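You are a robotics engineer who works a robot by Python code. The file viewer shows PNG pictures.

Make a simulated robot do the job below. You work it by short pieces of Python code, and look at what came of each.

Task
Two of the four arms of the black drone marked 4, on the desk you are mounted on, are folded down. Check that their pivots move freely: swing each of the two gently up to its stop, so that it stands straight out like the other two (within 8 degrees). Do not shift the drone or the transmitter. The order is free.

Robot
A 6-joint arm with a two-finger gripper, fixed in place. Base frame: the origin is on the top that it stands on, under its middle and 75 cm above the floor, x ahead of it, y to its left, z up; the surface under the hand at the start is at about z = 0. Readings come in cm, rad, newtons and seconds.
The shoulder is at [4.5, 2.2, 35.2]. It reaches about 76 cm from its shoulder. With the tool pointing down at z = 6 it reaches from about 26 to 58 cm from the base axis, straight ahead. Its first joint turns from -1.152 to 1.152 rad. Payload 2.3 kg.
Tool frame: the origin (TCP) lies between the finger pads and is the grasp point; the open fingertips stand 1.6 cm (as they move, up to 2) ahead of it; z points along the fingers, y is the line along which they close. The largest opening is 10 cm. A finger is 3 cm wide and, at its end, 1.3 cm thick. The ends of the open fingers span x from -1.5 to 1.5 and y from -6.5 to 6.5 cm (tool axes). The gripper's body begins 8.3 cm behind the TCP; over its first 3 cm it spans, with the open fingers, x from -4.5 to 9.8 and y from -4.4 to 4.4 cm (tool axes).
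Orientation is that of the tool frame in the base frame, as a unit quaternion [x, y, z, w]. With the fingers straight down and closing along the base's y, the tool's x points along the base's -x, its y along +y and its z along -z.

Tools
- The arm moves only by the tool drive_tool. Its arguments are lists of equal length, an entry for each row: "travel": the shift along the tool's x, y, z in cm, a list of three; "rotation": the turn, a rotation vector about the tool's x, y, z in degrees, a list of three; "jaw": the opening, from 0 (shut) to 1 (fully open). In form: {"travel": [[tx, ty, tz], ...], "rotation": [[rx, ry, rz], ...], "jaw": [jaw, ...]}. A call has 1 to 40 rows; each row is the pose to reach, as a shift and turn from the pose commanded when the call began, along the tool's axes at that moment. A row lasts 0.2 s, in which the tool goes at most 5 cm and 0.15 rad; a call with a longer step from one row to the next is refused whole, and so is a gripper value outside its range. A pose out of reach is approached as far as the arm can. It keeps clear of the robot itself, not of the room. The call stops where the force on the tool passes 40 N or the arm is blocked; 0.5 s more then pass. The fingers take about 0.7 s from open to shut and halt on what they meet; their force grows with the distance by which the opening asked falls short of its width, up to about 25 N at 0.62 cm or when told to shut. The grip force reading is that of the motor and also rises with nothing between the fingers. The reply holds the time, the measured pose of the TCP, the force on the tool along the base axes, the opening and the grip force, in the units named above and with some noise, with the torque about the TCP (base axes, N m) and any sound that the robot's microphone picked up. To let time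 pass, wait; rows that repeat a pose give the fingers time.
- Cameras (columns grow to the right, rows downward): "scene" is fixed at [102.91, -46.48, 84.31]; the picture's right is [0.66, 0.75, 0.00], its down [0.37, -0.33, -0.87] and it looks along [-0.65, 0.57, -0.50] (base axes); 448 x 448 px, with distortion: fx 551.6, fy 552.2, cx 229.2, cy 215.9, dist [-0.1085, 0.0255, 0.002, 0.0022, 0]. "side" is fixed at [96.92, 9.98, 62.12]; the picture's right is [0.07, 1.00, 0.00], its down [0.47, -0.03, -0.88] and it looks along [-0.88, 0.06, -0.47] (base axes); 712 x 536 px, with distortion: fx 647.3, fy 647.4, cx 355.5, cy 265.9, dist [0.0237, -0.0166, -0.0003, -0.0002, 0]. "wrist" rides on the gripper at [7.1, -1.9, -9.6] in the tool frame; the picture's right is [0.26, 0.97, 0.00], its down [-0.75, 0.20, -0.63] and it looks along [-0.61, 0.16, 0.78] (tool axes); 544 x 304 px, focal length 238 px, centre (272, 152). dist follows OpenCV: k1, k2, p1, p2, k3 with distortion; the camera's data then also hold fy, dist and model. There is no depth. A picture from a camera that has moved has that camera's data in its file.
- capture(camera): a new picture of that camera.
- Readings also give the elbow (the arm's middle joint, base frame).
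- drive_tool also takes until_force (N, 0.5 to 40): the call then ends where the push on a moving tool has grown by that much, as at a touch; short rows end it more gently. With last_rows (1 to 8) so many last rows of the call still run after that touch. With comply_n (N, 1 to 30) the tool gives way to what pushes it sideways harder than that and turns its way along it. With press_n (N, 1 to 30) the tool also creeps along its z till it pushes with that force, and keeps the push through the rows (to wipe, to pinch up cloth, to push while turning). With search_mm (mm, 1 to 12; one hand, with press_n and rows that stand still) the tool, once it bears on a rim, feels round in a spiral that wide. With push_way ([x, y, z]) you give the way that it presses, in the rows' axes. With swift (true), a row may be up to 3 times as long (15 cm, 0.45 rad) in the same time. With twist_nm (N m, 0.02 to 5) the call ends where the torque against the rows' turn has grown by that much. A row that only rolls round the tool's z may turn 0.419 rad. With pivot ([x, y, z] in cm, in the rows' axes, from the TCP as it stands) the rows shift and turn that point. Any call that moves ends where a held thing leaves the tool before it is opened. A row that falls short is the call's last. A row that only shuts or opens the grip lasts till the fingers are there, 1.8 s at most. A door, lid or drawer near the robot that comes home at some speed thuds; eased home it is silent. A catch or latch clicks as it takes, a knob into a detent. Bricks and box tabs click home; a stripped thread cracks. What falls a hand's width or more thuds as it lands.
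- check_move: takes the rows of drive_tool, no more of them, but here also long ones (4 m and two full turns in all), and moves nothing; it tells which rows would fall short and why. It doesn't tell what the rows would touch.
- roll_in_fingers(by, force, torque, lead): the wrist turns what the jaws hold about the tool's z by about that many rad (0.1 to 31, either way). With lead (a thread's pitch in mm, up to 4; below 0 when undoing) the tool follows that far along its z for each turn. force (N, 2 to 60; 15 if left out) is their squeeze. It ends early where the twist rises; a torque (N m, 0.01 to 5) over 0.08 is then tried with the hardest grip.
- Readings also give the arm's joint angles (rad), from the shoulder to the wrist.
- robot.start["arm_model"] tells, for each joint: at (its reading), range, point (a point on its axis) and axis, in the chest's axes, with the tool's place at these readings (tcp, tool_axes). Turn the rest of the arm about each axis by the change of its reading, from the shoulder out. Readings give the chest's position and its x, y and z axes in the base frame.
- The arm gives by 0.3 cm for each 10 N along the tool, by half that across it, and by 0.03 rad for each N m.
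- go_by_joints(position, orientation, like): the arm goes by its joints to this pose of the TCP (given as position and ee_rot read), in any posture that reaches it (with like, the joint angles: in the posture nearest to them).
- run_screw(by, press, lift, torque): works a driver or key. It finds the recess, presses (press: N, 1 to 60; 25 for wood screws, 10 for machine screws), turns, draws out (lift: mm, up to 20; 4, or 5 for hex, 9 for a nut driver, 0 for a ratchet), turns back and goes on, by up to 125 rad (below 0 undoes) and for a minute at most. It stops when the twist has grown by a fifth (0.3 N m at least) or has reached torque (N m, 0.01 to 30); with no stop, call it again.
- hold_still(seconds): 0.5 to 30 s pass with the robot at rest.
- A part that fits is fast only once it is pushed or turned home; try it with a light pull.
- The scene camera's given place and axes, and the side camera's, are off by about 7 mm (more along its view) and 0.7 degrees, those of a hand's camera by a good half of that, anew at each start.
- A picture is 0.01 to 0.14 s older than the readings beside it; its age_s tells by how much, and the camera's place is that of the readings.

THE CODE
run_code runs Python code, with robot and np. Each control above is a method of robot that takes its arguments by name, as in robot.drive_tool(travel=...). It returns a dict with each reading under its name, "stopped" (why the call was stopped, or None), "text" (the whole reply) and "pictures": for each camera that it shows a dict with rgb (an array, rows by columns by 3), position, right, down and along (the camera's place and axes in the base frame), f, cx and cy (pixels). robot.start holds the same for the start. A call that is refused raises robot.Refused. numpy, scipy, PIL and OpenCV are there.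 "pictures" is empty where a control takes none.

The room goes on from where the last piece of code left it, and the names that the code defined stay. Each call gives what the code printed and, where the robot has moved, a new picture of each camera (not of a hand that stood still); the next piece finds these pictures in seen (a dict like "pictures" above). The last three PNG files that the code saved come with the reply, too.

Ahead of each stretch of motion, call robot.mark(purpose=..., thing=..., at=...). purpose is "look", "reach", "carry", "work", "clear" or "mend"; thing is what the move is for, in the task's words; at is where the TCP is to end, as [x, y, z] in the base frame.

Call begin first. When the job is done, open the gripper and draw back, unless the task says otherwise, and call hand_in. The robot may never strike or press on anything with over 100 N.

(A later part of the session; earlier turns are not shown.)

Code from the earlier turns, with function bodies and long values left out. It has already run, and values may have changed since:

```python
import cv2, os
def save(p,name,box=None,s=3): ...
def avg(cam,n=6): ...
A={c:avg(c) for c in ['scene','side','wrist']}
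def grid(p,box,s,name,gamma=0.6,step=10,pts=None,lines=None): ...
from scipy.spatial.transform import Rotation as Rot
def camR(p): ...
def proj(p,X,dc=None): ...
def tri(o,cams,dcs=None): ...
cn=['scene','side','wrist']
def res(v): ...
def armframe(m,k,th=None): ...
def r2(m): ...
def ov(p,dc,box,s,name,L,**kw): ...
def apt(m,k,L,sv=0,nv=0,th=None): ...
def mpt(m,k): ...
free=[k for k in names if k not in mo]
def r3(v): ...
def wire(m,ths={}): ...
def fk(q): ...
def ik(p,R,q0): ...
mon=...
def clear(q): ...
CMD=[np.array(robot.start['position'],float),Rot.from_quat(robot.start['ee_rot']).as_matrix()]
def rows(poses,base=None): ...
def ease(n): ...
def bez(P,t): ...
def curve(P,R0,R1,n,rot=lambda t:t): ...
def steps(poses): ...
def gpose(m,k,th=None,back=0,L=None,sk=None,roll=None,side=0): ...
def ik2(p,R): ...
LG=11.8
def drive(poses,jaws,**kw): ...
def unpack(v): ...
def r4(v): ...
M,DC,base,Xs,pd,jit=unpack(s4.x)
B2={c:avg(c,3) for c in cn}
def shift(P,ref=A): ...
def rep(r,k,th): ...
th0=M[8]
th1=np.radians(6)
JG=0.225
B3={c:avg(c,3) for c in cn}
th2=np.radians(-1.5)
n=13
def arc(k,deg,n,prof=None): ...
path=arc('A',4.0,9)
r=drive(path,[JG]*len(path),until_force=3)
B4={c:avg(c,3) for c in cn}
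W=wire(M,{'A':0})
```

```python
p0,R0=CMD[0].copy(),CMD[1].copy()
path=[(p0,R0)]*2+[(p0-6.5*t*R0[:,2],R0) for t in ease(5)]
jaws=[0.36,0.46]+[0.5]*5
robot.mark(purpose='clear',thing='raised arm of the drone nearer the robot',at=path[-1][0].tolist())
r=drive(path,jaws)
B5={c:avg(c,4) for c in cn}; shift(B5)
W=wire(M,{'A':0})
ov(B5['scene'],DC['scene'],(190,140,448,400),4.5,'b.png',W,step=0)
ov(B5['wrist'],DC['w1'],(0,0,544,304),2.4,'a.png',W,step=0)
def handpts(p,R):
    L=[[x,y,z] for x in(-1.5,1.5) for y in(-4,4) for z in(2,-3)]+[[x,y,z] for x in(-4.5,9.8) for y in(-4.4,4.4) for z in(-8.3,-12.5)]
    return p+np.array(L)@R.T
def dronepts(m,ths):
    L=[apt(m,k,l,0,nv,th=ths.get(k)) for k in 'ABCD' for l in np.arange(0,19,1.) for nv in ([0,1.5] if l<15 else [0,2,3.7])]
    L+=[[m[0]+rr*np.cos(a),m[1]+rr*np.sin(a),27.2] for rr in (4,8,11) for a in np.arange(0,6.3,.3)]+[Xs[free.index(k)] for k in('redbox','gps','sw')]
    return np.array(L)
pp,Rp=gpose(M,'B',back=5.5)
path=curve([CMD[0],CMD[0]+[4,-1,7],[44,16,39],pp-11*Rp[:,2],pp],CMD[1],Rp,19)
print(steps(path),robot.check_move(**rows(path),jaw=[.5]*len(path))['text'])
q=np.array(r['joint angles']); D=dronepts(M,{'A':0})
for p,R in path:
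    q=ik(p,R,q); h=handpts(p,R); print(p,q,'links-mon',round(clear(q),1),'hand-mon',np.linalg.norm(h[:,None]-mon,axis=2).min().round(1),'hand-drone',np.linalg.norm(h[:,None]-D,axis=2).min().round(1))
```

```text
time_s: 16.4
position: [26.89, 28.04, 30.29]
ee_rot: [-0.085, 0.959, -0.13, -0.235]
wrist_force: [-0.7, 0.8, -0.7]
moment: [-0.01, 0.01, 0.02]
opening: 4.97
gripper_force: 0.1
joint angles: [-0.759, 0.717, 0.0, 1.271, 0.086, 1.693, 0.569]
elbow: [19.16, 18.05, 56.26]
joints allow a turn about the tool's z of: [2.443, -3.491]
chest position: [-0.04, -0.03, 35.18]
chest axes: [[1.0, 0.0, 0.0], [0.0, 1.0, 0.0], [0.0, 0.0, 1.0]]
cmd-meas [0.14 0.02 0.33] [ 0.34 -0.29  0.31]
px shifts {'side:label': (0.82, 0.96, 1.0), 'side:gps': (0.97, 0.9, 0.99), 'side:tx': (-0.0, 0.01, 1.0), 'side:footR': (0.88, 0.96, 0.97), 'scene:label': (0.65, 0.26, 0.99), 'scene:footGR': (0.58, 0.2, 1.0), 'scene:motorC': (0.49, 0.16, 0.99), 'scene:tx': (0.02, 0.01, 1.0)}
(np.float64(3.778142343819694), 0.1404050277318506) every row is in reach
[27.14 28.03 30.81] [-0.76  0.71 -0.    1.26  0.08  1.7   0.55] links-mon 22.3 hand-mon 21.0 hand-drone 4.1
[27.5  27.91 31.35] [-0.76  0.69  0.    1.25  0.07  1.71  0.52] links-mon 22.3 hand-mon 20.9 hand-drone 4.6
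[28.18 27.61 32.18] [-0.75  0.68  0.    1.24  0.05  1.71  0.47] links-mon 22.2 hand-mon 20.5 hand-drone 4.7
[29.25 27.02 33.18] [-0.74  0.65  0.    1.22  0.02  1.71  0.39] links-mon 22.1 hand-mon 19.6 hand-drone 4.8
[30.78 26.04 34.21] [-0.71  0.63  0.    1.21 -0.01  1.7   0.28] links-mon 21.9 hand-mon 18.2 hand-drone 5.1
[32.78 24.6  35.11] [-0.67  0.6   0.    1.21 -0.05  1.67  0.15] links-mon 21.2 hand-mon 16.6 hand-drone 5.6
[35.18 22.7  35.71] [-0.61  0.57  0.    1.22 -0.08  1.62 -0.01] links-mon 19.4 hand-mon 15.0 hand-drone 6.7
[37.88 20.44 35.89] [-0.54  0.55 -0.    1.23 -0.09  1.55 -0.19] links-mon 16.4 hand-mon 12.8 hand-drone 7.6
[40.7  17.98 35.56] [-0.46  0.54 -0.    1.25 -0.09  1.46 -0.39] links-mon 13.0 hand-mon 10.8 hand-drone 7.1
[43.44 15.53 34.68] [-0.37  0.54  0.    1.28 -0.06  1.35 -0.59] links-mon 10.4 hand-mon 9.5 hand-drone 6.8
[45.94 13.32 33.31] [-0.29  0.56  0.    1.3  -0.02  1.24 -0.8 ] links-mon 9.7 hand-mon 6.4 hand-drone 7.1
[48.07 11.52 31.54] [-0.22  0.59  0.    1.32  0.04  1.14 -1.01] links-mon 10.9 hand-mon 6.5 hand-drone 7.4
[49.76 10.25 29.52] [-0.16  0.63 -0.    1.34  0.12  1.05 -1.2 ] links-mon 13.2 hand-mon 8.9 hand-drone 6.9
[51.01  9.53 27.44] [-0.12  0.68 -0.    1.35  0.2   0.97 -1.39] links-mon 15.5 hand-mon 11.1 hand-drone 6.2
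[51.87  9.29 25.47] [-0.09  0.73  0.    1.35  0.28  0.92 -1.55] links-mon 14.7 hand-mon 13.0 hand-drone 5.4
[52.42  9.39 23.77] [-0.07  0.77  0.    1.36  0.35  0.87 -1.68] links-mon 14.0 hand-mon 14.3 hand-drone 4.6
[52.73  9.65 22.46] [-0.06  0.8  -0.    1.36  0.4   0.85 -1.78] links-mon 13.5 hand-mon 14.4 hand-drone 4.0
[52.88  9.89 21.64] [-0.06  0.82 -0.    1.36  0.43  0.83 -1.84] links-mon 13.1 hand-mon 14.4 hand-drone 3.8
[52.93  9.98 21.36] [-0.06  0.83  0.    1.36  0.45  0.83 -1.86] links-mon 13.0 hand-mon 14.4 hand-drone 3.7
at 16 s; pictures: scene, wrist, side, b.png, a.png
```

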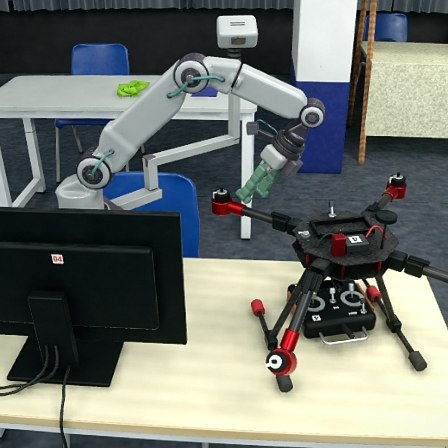

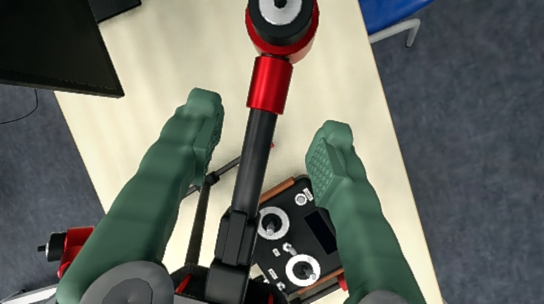

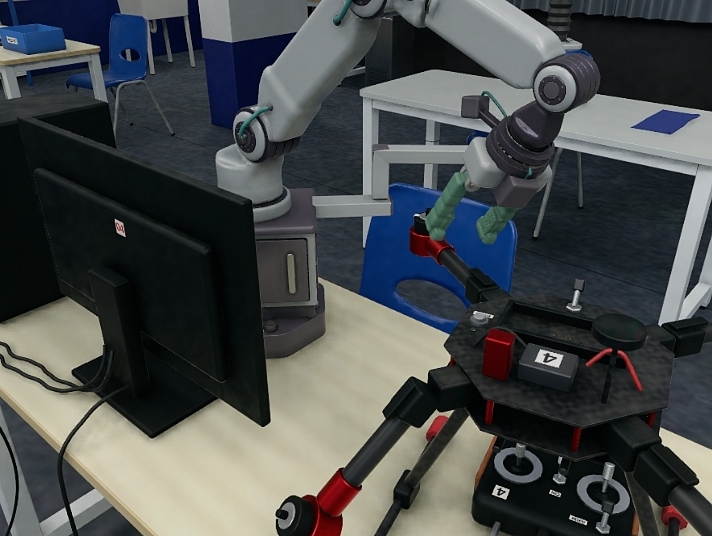

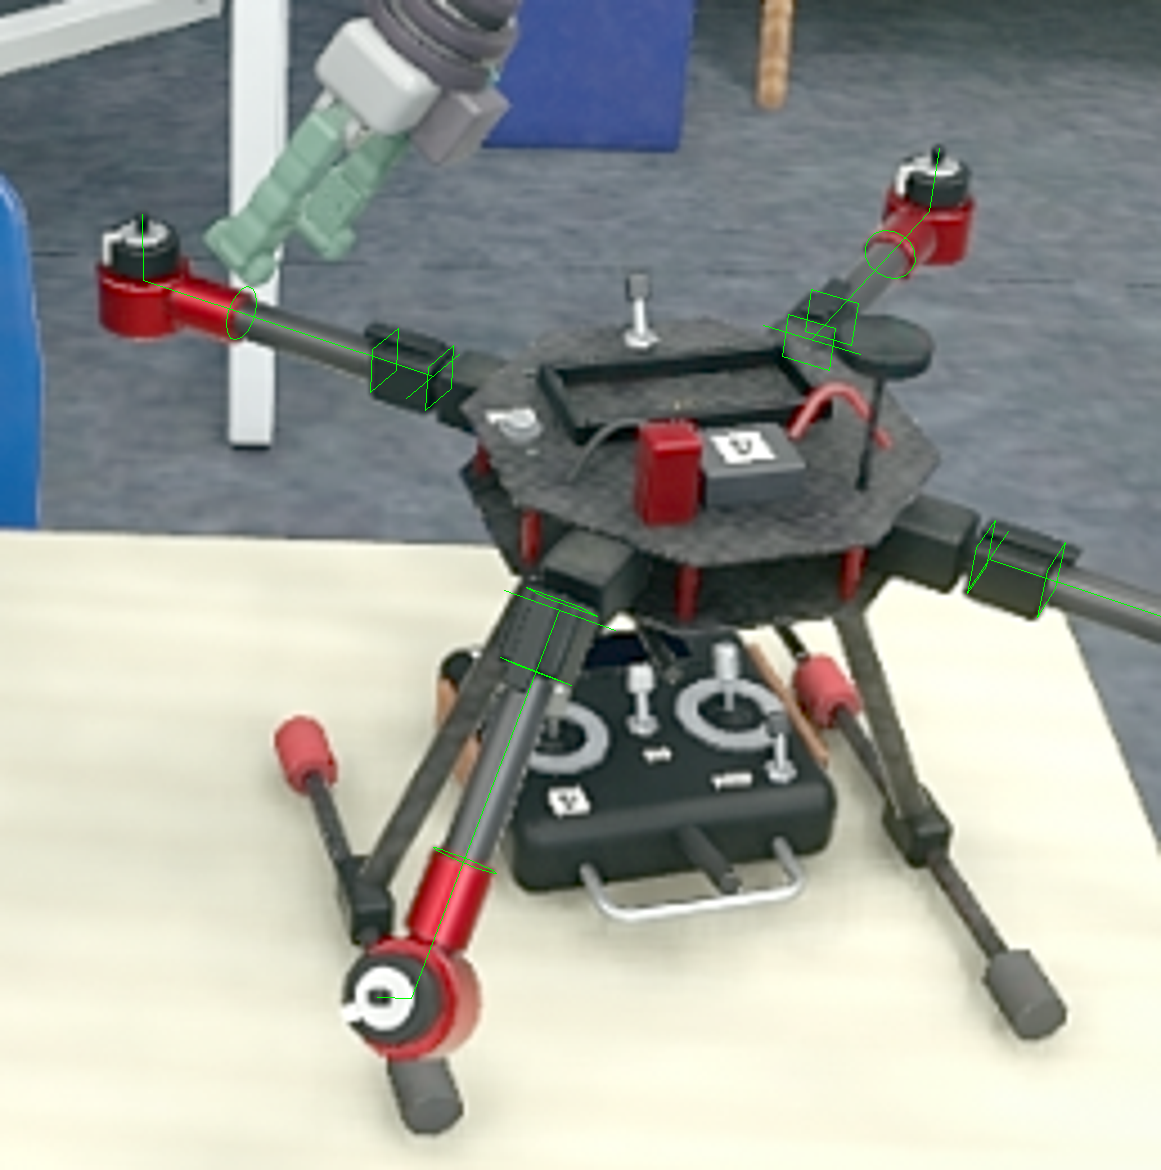

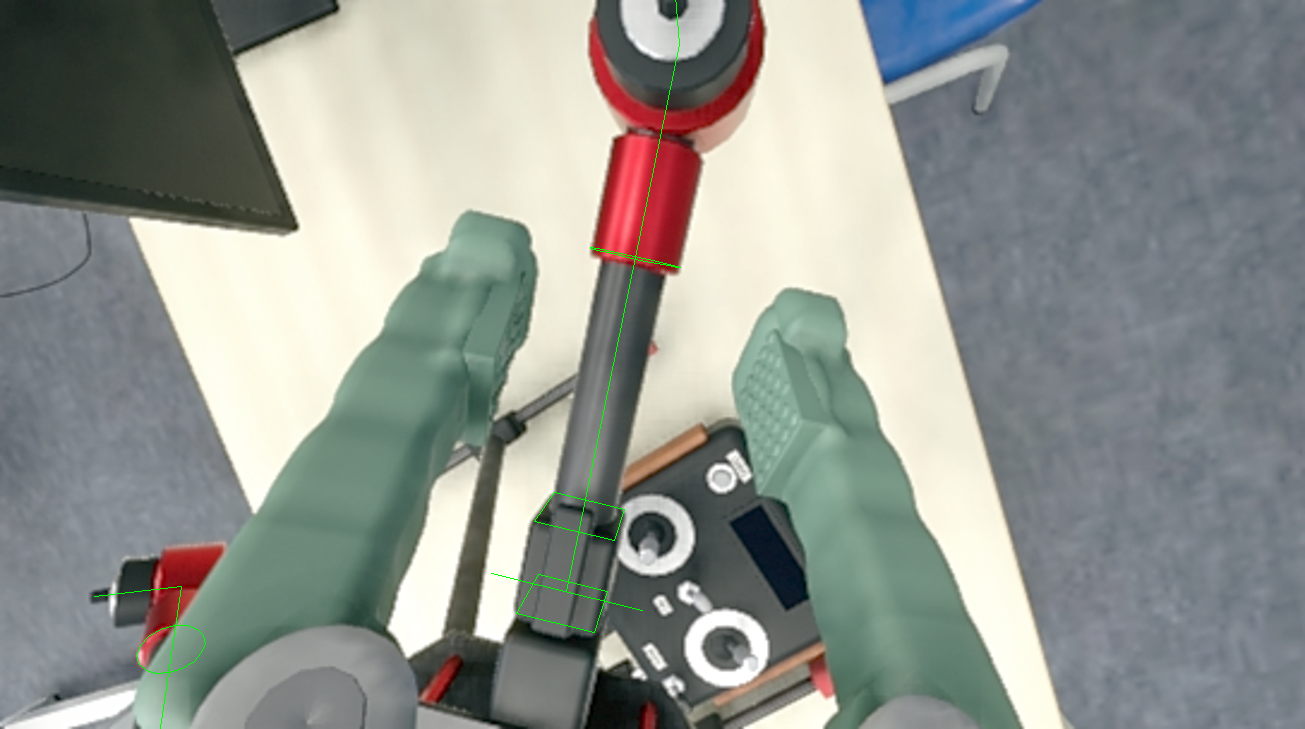

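```python
CMD[:]=[np.array(r['position']),Rot.from_quat(r['ee_rot']).as_matrix()]
pp,Rp=gpose(M,'B',back=5.5)
path=curve([CMD[0],CMD[0]+[4,0,7],[48,21,39],pp-11*Rp[:,2]+[2.5,1.5,0],pp],CMD[1],Rp,19)
q=np.array(r['joint angles']); out=[]
for p,R in path:
    q=ik(p,R,q); h=handpts(p,R); out.append([clear(q),np.linalg.norm(h[:,None]-mon,axis=2).min(),np.linalg.norm(h[:,None]-D,axis=2).min()])
out=np.array(out); print(out.T); ck=robot.check_move(**rows(path),jaw=[.5]*len(path))['text']; print(steps(path),ck)
assert out[:,0].min()>10.5 and out[:,1].min()>7.5 and out[:,2].min()>3.3 and 'every row' in ck
robot.mark(purpose='reach',thing='second folded arm of the drone',at=gpose(M,'B')[0].tolist())
r=drive(path,[.5]*len(path))
B6={c:avg(c,4) for c in cn}; shift(B6)
W=wire(M,{'A':0})
ov(B6['wrist'],base['wrist'],(0,0,544,304),2.8,'a.png',W,step=0)
grid(B6['wrist'],(190,0,350,300),4.6,'b.png',gamma=0.5)
```

```text
[[22.28 22.28 22.25 22.16 21.96 21.64 21.09 17.99 14.97 12.71 11.95 12.8  14.6  15.08 14.36 13.8  13.39 13.12 12.95]
 [21.08 21.   20.8  20.11 19.1  17.97 16.87 14.56 13.05 11.82  9.11  8.73 10.39 12.   13.6  14.68 14.73 14.44 14.35]
 [ 3.9   4.26  4.76  4.93  5.17  5.56  6.19  6.26  5.93  5.31  4.81  5.5   5.36  4.98  4.63  4.39  4.22  3.84  3.7 ]]
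(np.float64(3.9065158112416025), 0.14112717358216947) every row is in reach
time_s: 20.5
position: [53.03, 9.87, 21.24]
ee_rot: [0.719, -0.671, -0.06, -0.171]
wrist_force: [0.2, 0.5, -0.7]
moment: [0.0, -0.01, 0.0]
opening: 4.97
gripper_force: 0.2
joint angles: [-0.058, 0.836, 0.0, 1.354, 0.445, 0.831, -1.866]
elbow: [28.45, 1.77, 53.16]
joints allow a turn about the tool's z of: [4.887, -1.047]
chest position: [-0.04, -0.03, 35.18]
chest axes: [[1.0, 0.0, 0.0], [0.0, 1.0, 0.0], [0.0, 0.0, 1.0]]
cmd-meas [-0.1   0.11  0.12] [ 0.01 -0.12  0.01]
px shifts {'side:label': (0.8, 0.96, 1.0), 'side:gps': (0.96, 0.89, 0.99), 'side:tx': (0.01, 0.0, 1.0), 'side:footR': (0.7, 1.01, 0.98), 'scene:label': (0.68, 0.25, 0.99), 'scene:footGR': (0.6, 0.24, 1.0), 'scene:motorC': (0.47, 0.2, 0.99), 'scene:tx': (0.03, 0.01, 1.0)}
at 21 s; pictures: scene, wrist, side, a.png, b.png
```

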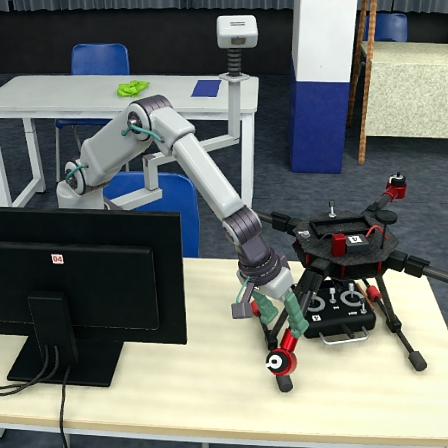

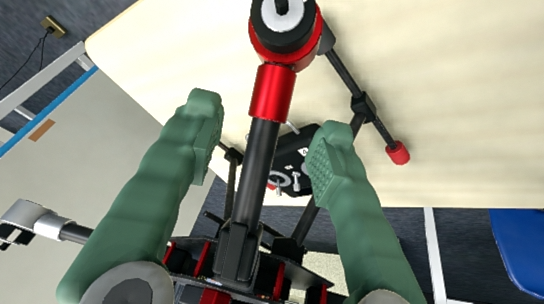

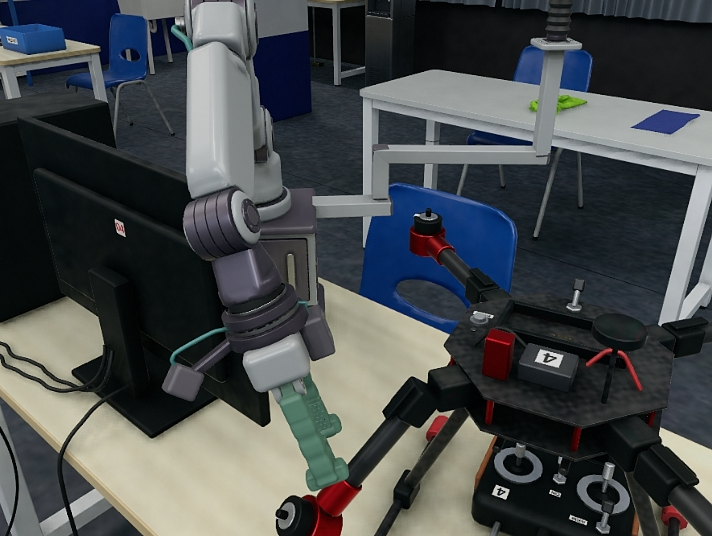

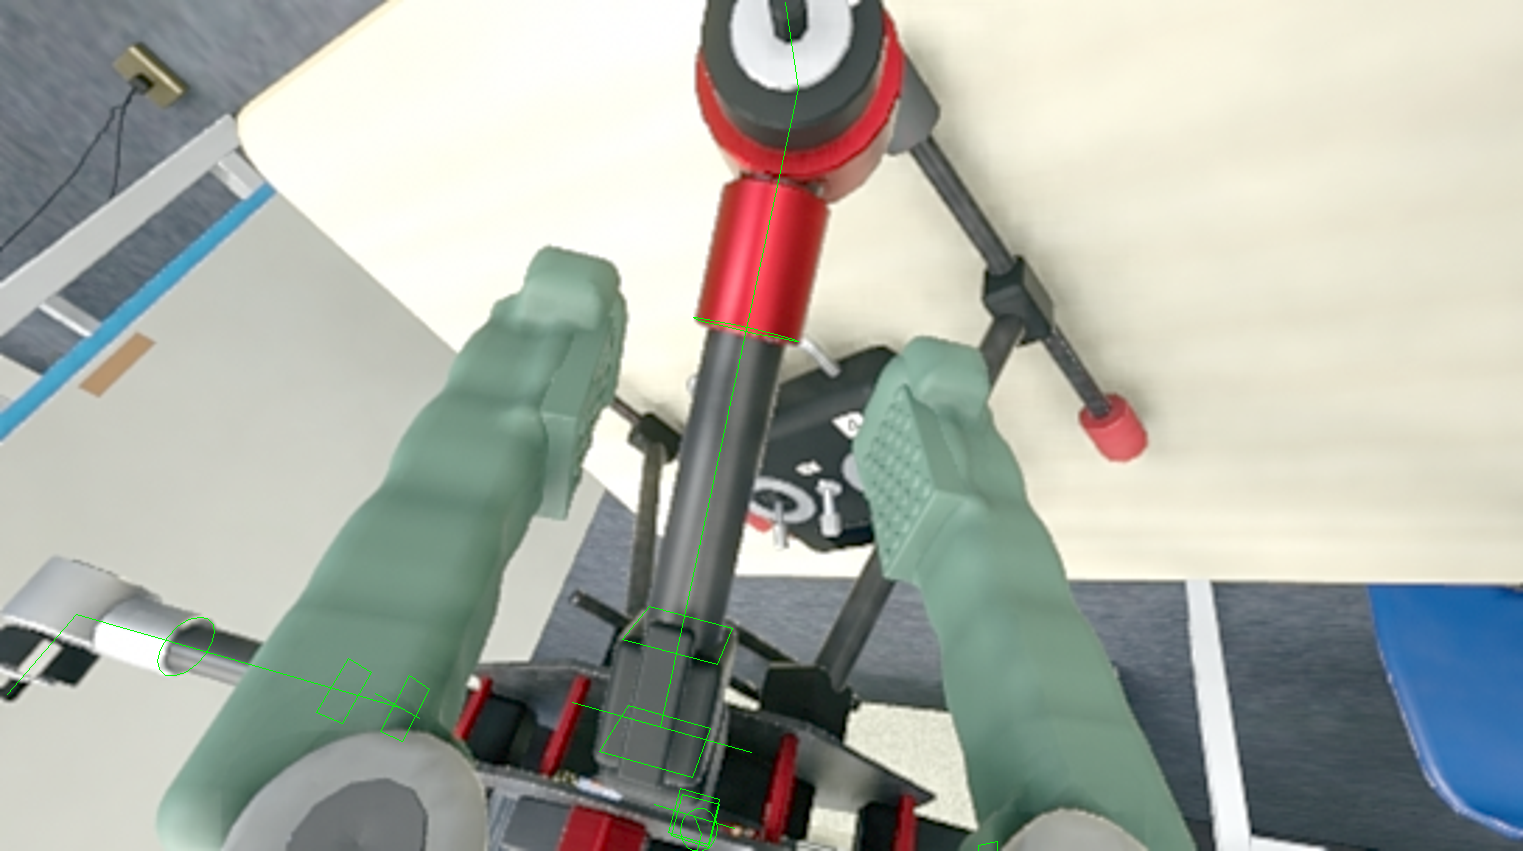

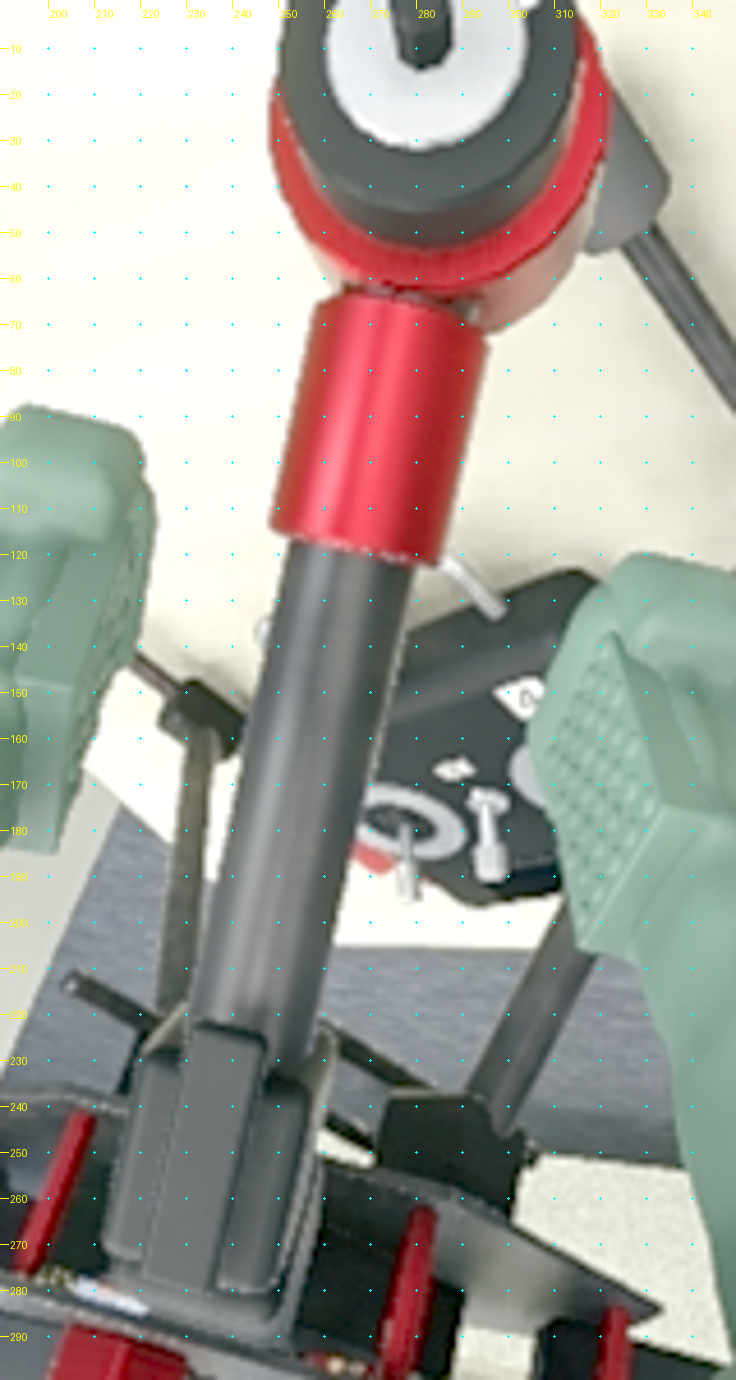

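```python
CMD[:]=[(CMD[0]+2*np.array(r['position']))/3,CMD[1]]
pg,Rg=gpose(M,'B'); print(CMD[1].T@(pg-CMD[0]))
path=curve([CMD[0],pg-2.5*Rg[:,2],pg],CMD[1],Rg,6)+[(pg,Rg)]*4
jaws=list(0.5-0.13*ease(6))+[0.31,0.26,JG,JG]
robot.mark(purpose='reach',thing='second folded arm of the drone',at=pg.tolist())
r=drive(path,jaws); rep(r,'B',M[9])
B7={c:avg(c,3) for c in cn}; shift(B7)
ov(B7['wrist'],base['wrist'],(0,0,544,304),2.4,'a.png',wire(M,{'A':0}),step=0)
```

```text
[-0.1   0.05  5.44]
time_s: 23.2
position: [53.74, 11.84, 16.16]
ee_rot: [0.719, -0.671, -0.061, -0.17]
wrist_force: [-3.0, 1.9, 0.2]
mean force: [-0.75, 1.36, -0.22]
moment: [0.0, -0.04, 0.03]
opening: 2.63
gripper_force: 13.7
joint angles: [-0.096, 0.963, 0.0, 1.318, 0.483, 0.74, -1.885]
elbow: [30.83, 3.14, 49.93]
joints allow a turn about the tool's z of: [4.887, -1.047]
chest position: [-0.04, -0.03, 35.18]
chest axes: [[1.0, 0.0, 0.0], [0.0, 1.0, 0.0], [0.0, 0.0, 1.0]]
cmd-meas [-0.01 -0.06  0.06] [ 0.02 -0.28 -0.02]
angle of TCP 50.10359586021031 radius 11.809192655420853 side 0.028746424139437846 F(u,n,s) [-0.8  -1.29 -0.4 ] hinge torque 0.14298499189136746
px shifts {'side:label': (1.0, 1.22, 1.0), 'side:gps': (1.18, 1.09, 0.99), 'side:tx': (0.0, -0.0, 1.0), 'side:footR': (0.78, 0.96, 0.96), 'scene:label': (0.86, 0.31, 0.99), 'scene:footGR': (0.74, 0.2, 1.0), 'scene:motorC': (0.34, 0.19, 0.99), 'scene:tx': (0.03, 0.01, 0.99)}
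at 23 s; pictures: scene, wrist, side, a.png
```

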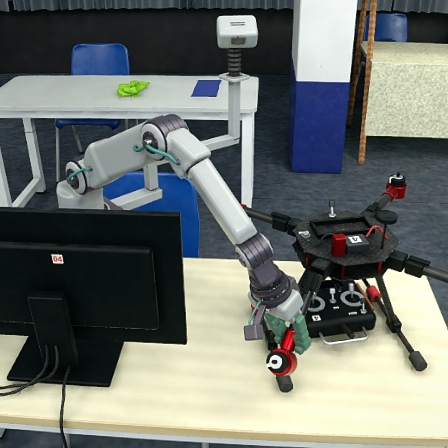

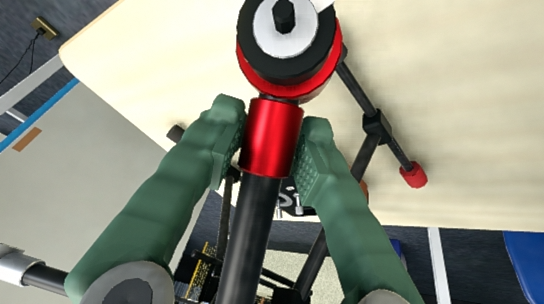

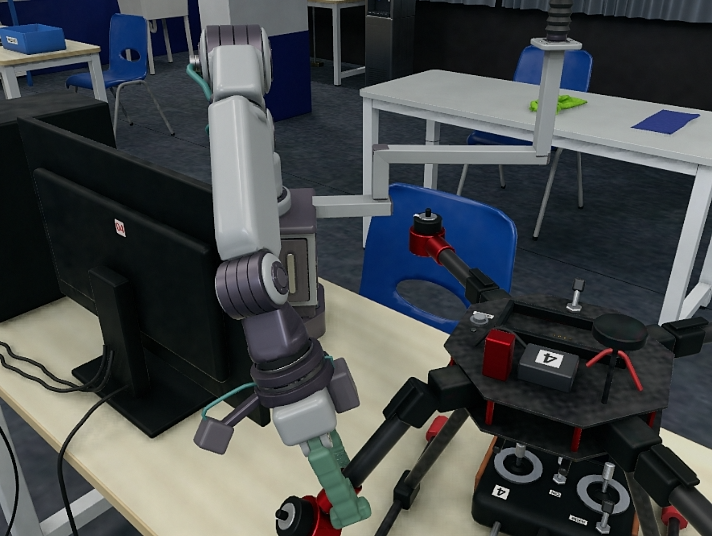

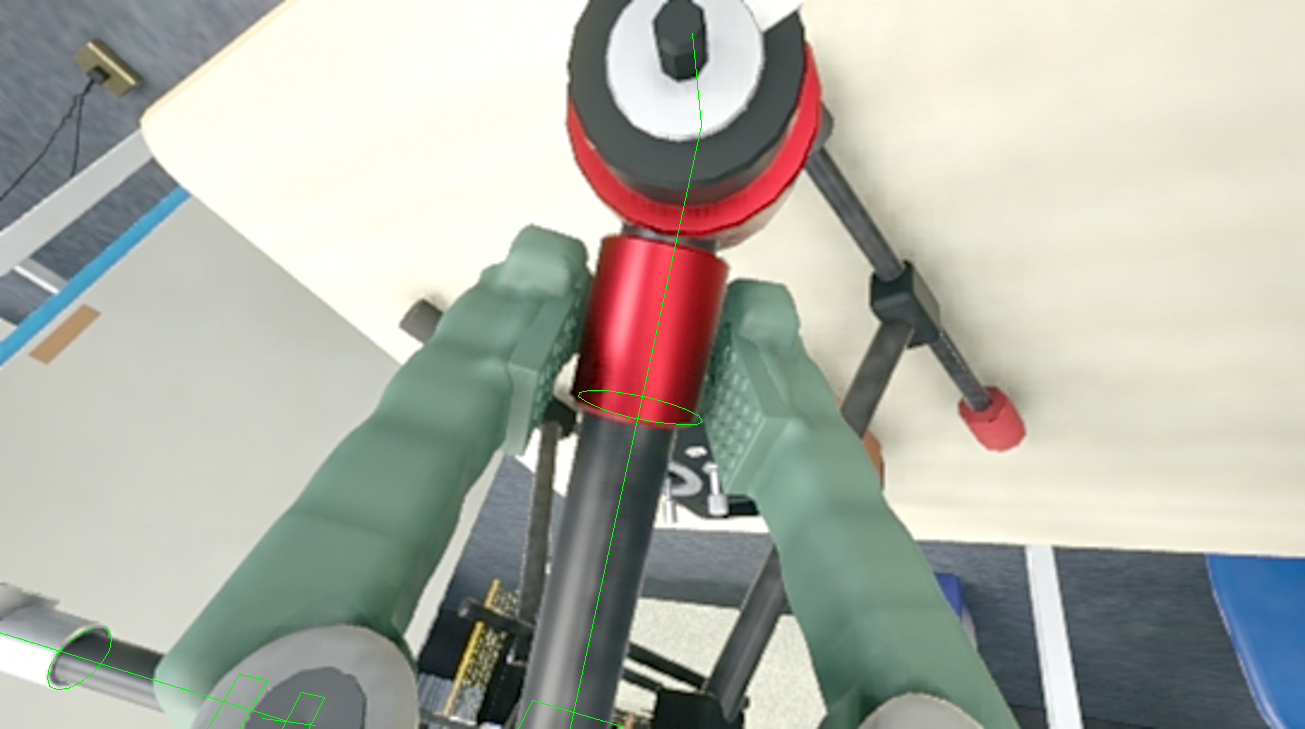

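```python
th0=M[9]; th1=np.radians(3.0); sB=armframe(M,'B')[3]
path=[]
for t in ease(22):
    p,R=gpose(M,'B',th0+(th1-th0)*t); path.append((p-0.03*sB*min(1,6*t),R))
print(steps(path),robot.check_move(**rows(path),jaw=[JG]*len(path))['text'])
robot.mark(purpose='work',thing='second folded arm of the drone',at=gpose(M,'B',0)[0].tolist())
r=drive(path,[JG]*len(path),until_force=8)
rep(r,'B',th1)
B8={c:avg(c,3) for c in cn}; shift(B8)
W=wire(M,{'A':0,'B':0})
ov(B8['side'],DC['side'],(200,200,560,480),3.6,'a.png',W,step=0)
ov(B8['scene'],DC['scene'],(190,140,448,400),4.5,'b.png',W,step=0)
```

```text
(np.float64(0.6843054656271038), 0.058000117986897574) every row is in reach
time_s: 28.3
position: [54.85, 7.7, 24.61]
ee_rot: [0.732, -0.622, 0.271, 0.055]
wrist_force: [-0.4, -1.0, -1.5]
moment: [-0.04, -0.04, 0.0]
opening: 2.63
gripper_force: 13.0
joint angles: [-0.335, 0.827, 0.0, 1.304, -0.677, 0.932, -1.005]
elbow: [27.2, 9.19, 53.48]
joints allow a turn about the tool's z of: [4.014, -1.92]
chest position: [-0.04, -0.03, 35.18]
chest axes: [[1.0, 0.0, 0.0], [0.0, 1.0, 0.0], [0.0, 0.0, 1.0]]
cmd-meas [-0.15  0.04 -0.01] [-0.07 -0.12 -0.01]
angle of TCP 2.9447098724953493 radius 11.875601065291992 side 0.10815208577258803 F(u,n,s) [ 0.95 -1.45 -0.63] hinge torque 0.12410415552519391
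px shifts {'side:label': (-0.22, 1.6, 1.0), 'side:gps': (0.05, 1.5, 0.99), 'side:tx': (0.02, -0.01, 1.0), 'side:footR': (-0.41, 1.34, 0.97), 'scene:label': (0.61, 0.61, 0.99), 'scene:footGR': (0.63, 0.58, 1.0), 'scene:motorC': (0.19, 0.41, 0.99), 'scene:tx': (0.05, 0.01, 1.0)}
at 28 s; pictures: scene, wrist, side, a.png, b.png
```

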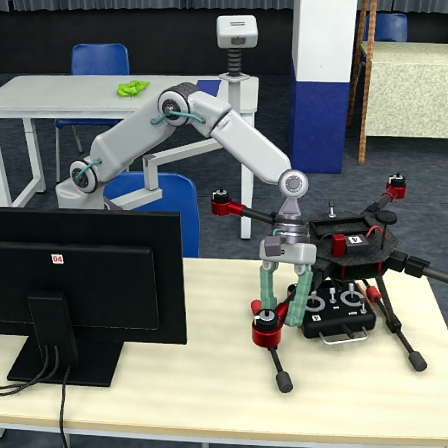

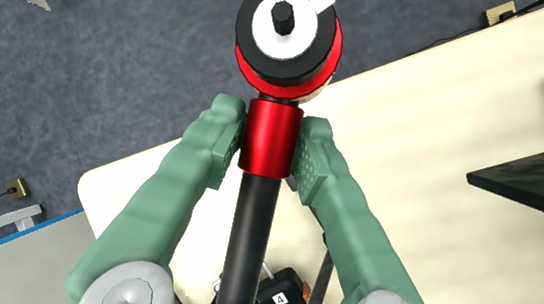

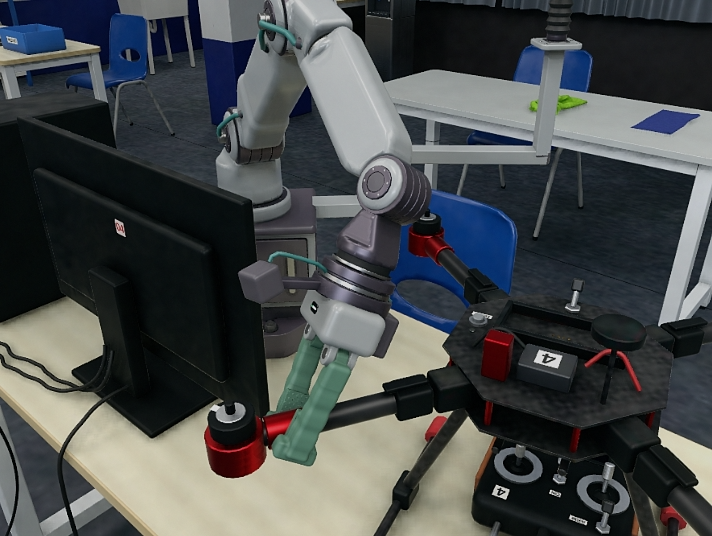

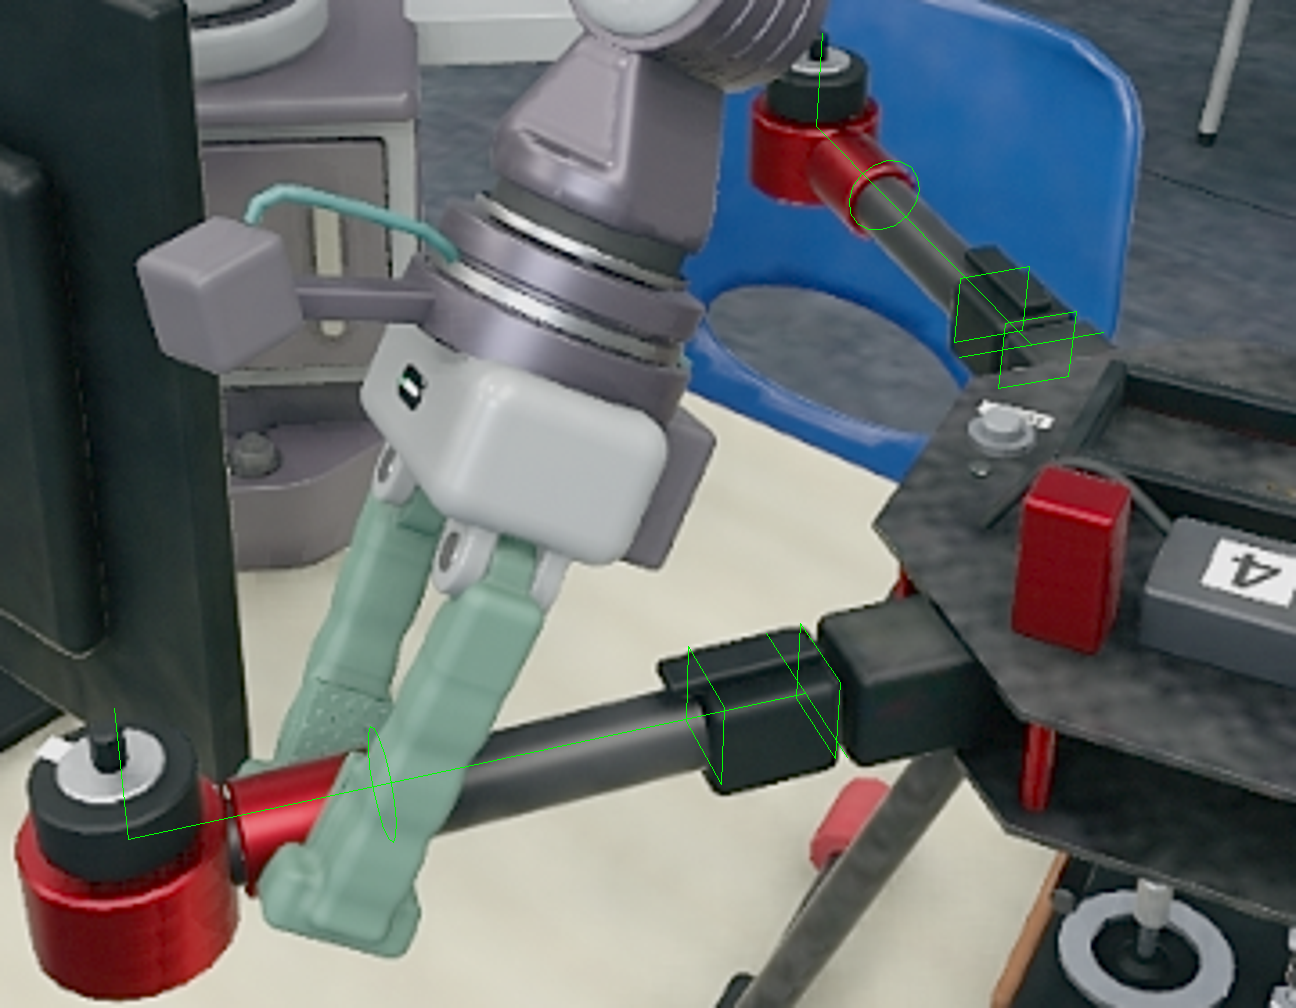

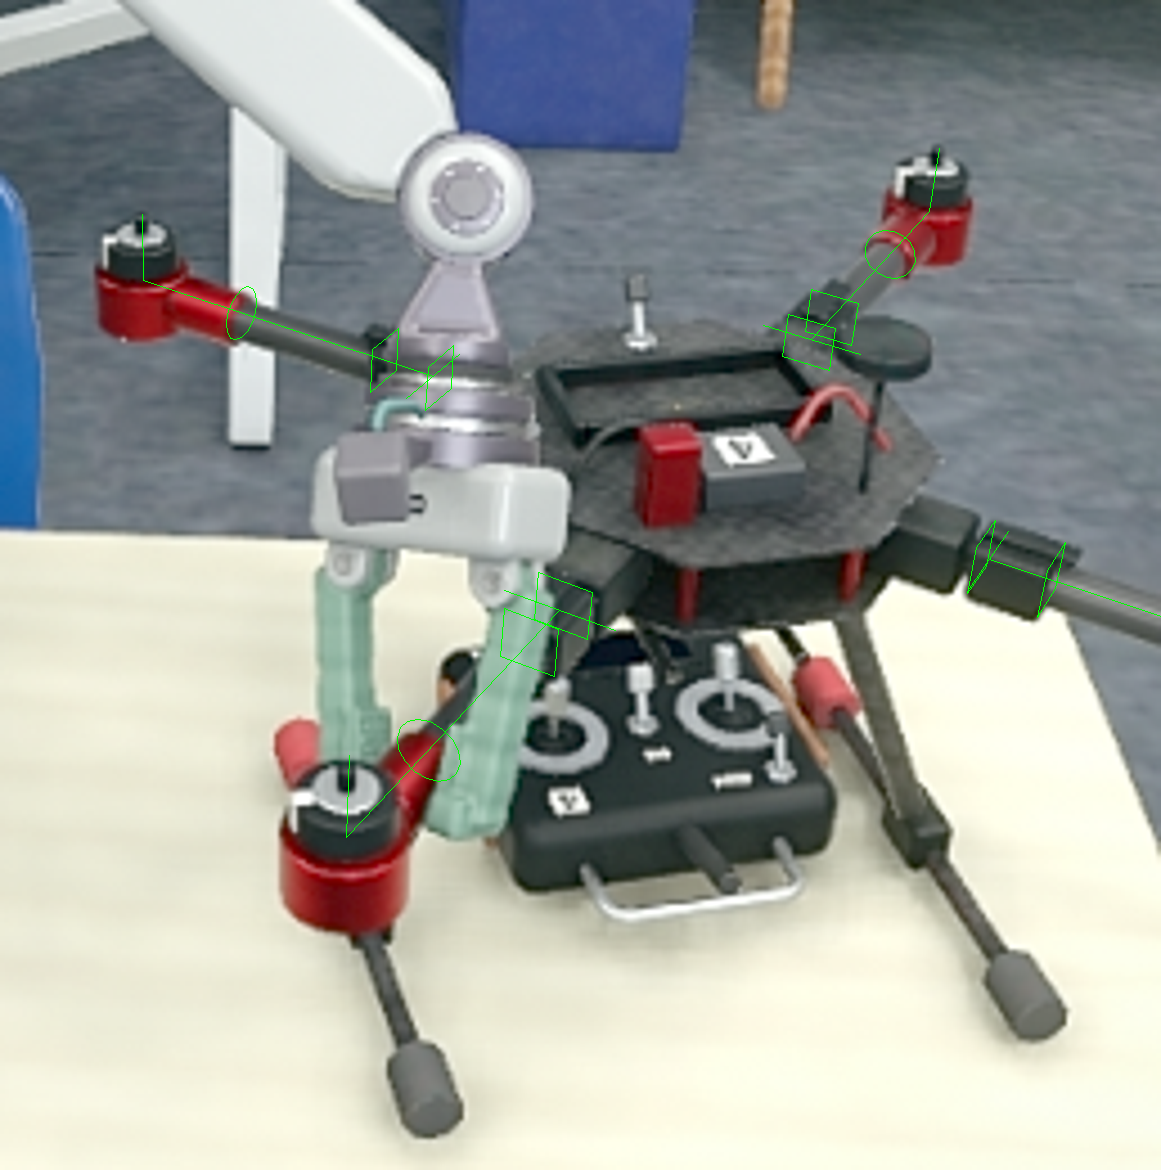

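```python
M[0]+=0.09; M[1]-=0.13
path=arc('B',3.4,8); print(path[-1][0]-CMD[0])
r=drive(path,[JG]*len(path),until_force=3)
rep(r,'B',0)
B9={c:avg(c,3) for c in cn}; shift(B9)
W=wire(M,{'A':0,'B':0})
ov(B9['side'],DC['side'],(200,200,560,480),3.6,'a.png',W,step=0)
```

```text
[ 0.   -0.02  0.69]
time_s: 30.1
position: [54.87, 7.84, 25.0]
ee_rot: [0.73, -0.618, 0.285, 0.064]
wrist_force: [0.3, -0.4, -1.2]
moment: [-0.01, -0.04, 0.0]
opening: 2.63
gripper_force: 12.5
joint angles: [-0.347, 0.829, 0.0, 1.3, -0.716, 0.955, -0.979]
elbow: [26.87, 9.76, 53.4]
joints allow a turn about the tool's z of: [3.84, -1.92]
chest position: [-0.04, -0.03, 35.18]
chest axes: [[1.0, 0.0, 0.0], [0.0, 1.0, 0.0], [0.0, 0.0, 1.0]]
heard: click
stopped in row 6: the force on the tool changed by as much as was asked; the commanded pose now lies on the row's line, as far along as the tool got
cmd-meas [0. 0. 0.] [0. 0. 0.]
angle of TCP 1.0886733336790908 radius 11.583099228570203 side 0.10529425814082578 F(u,n,s) [ 0.46 -1.2   0.19] hinge torque 0.11861219510716607
px shifts {'side:label': (-0.46, 1.5, 1.0), 'side:gps': (-0.29, 1.45, 0.99), 'side:tx': (0.03, -0.02, 1.0), 'side:footR': (-0.43, 1.39, 0.97), 'scene:label': (0.52, 0.63, 0.99), 'scene:footGR': (0.52, 0.62, 1.0), 'scene:motorC': (0.3, 0.44, 0.98), 'scene:tx': (0.06, 0.02, 1.0)}
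at 30 s; pictures: scene, wrist, side, a.png
```

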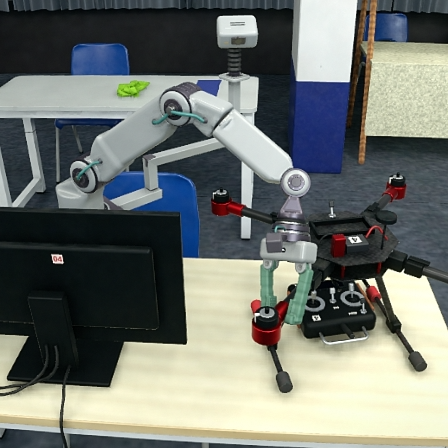

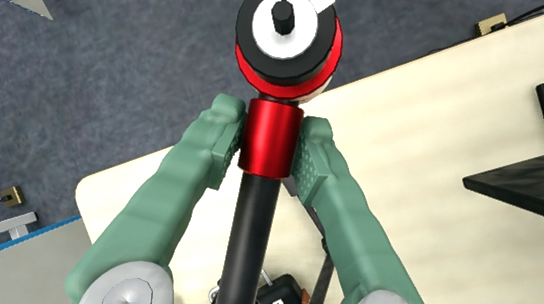

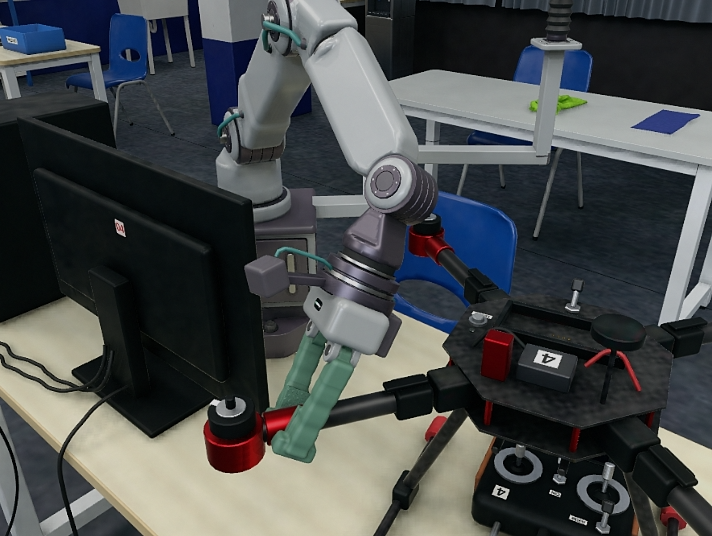

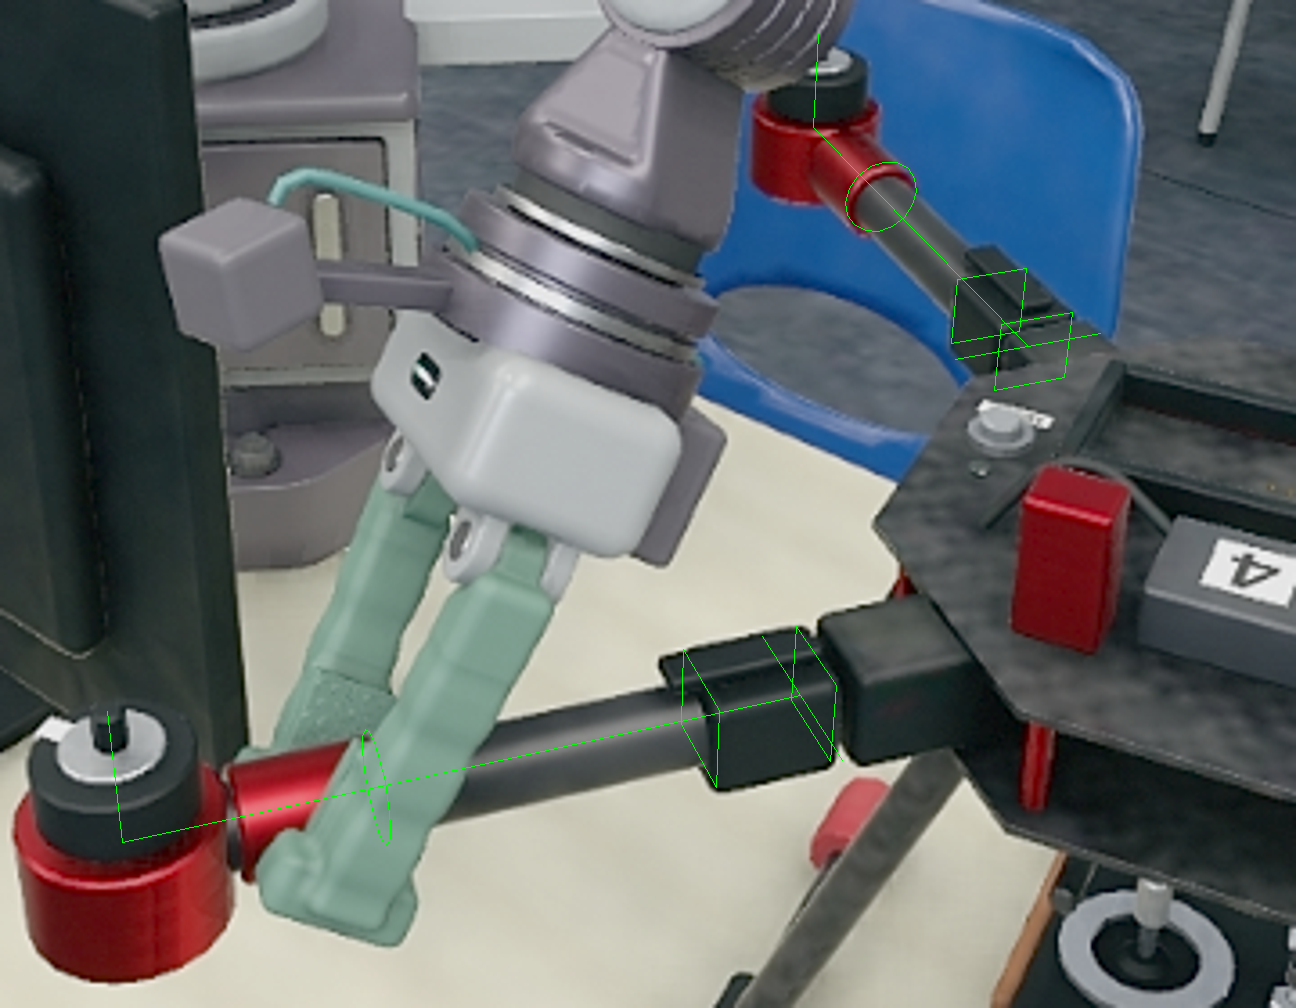

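```python
p0,R0=CMD[0].copy(),CMD[1].copy()
pe=p0-9*R0[:,2]+np.array([-2,0,7])
mv=curve([p0,p0-8*R0[:,2],pe],R0,R0,9)
path=[(p0,R0)]*2+mv
jaws=[0.36,0.46,0.5,0.52,0.56,0.64,0.75,0.86,0.95,1,1]
D=dronepts(M,{'A':0,'B':0}); q=np.array(r['joint angles']); out=[]
for p,R in path:
    q=ik(p,R,q); h=handpts(p,R); out.append([clear(q),np.linalg.norm(h[:,None]-mon,axis=2).min(),np.linalg.norm(h[:,None]-D,axis=2).min()])
print(np.array(out).T,pe); ck=robot.check_move(**rows(path),jaw=jaws)['text']; print(steps(path),ck); assert 'every row' in ck
robot.mark(purpose='clear',thing='second raised arm of the drone',at=pe.tolist())
r=drive(path,jaws)
BF={c:avg(c,6) for c in cn}; shift(BF)
W=wire(M,{'A':0,'B':0})
ov(BF['side'],DC['side'],(190,190,712,536),2.8,'a.png',W,step=10,gamma=0.7)
ov(BF['scene'],DC['scene'],(190,160,448,400),5,'b.png',W,step=10,gamma=0.7)
```

```text
[[16.46 16.46 16.63 17.09 17.75 18.04 18.51 18.94 18.69 18.52 18.47]
 [13.82 13.82 13.74 13.59 13.65 13.64 13.93 14.67 14.51 14.43 14.31]
 [ 3.68  3.68  3.74  3.79  3.75  4.07  5.66  7.74  9.65 10.94 11.4 ]] [49.84 11.85 39.46]
(np.float64(2.749088804045307), 1.544891458904496e-16) every row is in reach
time_s: 33.1
position: [49.73, 11.95, 39.63]
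ee_rot: [0.73, -0.617, 0.286, 0.065]
wrist_force: [0.2, 0.0, -0.5]
moment: [0.04, -0.02, 0.04]
opening: 9.98
gripper_force: 0.0
joint angles: [-0.468, 0.569, 0.0, 1.18, -0.606, 1.323, -1.14]
elbow: [20.55, 10.52, 58.55]
joints allow a turn about the tool's z of: [4.014, -1.745]
chest position: [-0.04, -0.03, 35.18]
chest axes: [[1.0, 0.0, 0.0], [0.0, 1.0, 0.0], [0.0, 0.0, 1.0]]
cmd-meas [ 0.11 -0.1  -0.17] [ 0.19  0.01 -0.06]
px shifts {'side:label': (-0.45, 1.51, 1.0), 'side:gps': (-0.29, 1.43, 0.99), 'side:tx': (-0.02, 0.0, 1.0), 'side:footR': (-0.3, 1.34, 0.97), 'scene:label': (0.56, 0.65, 0.99), 'scene:footGR': (0.51, 0.61, 1.0), 'scene:motorC': (0.27, 0.4, 0.98), 'scene:tx': (0.04, 0.03, 1.0)}
at 33 s; pictures: scene, wrist, side, a.png, b.png
```

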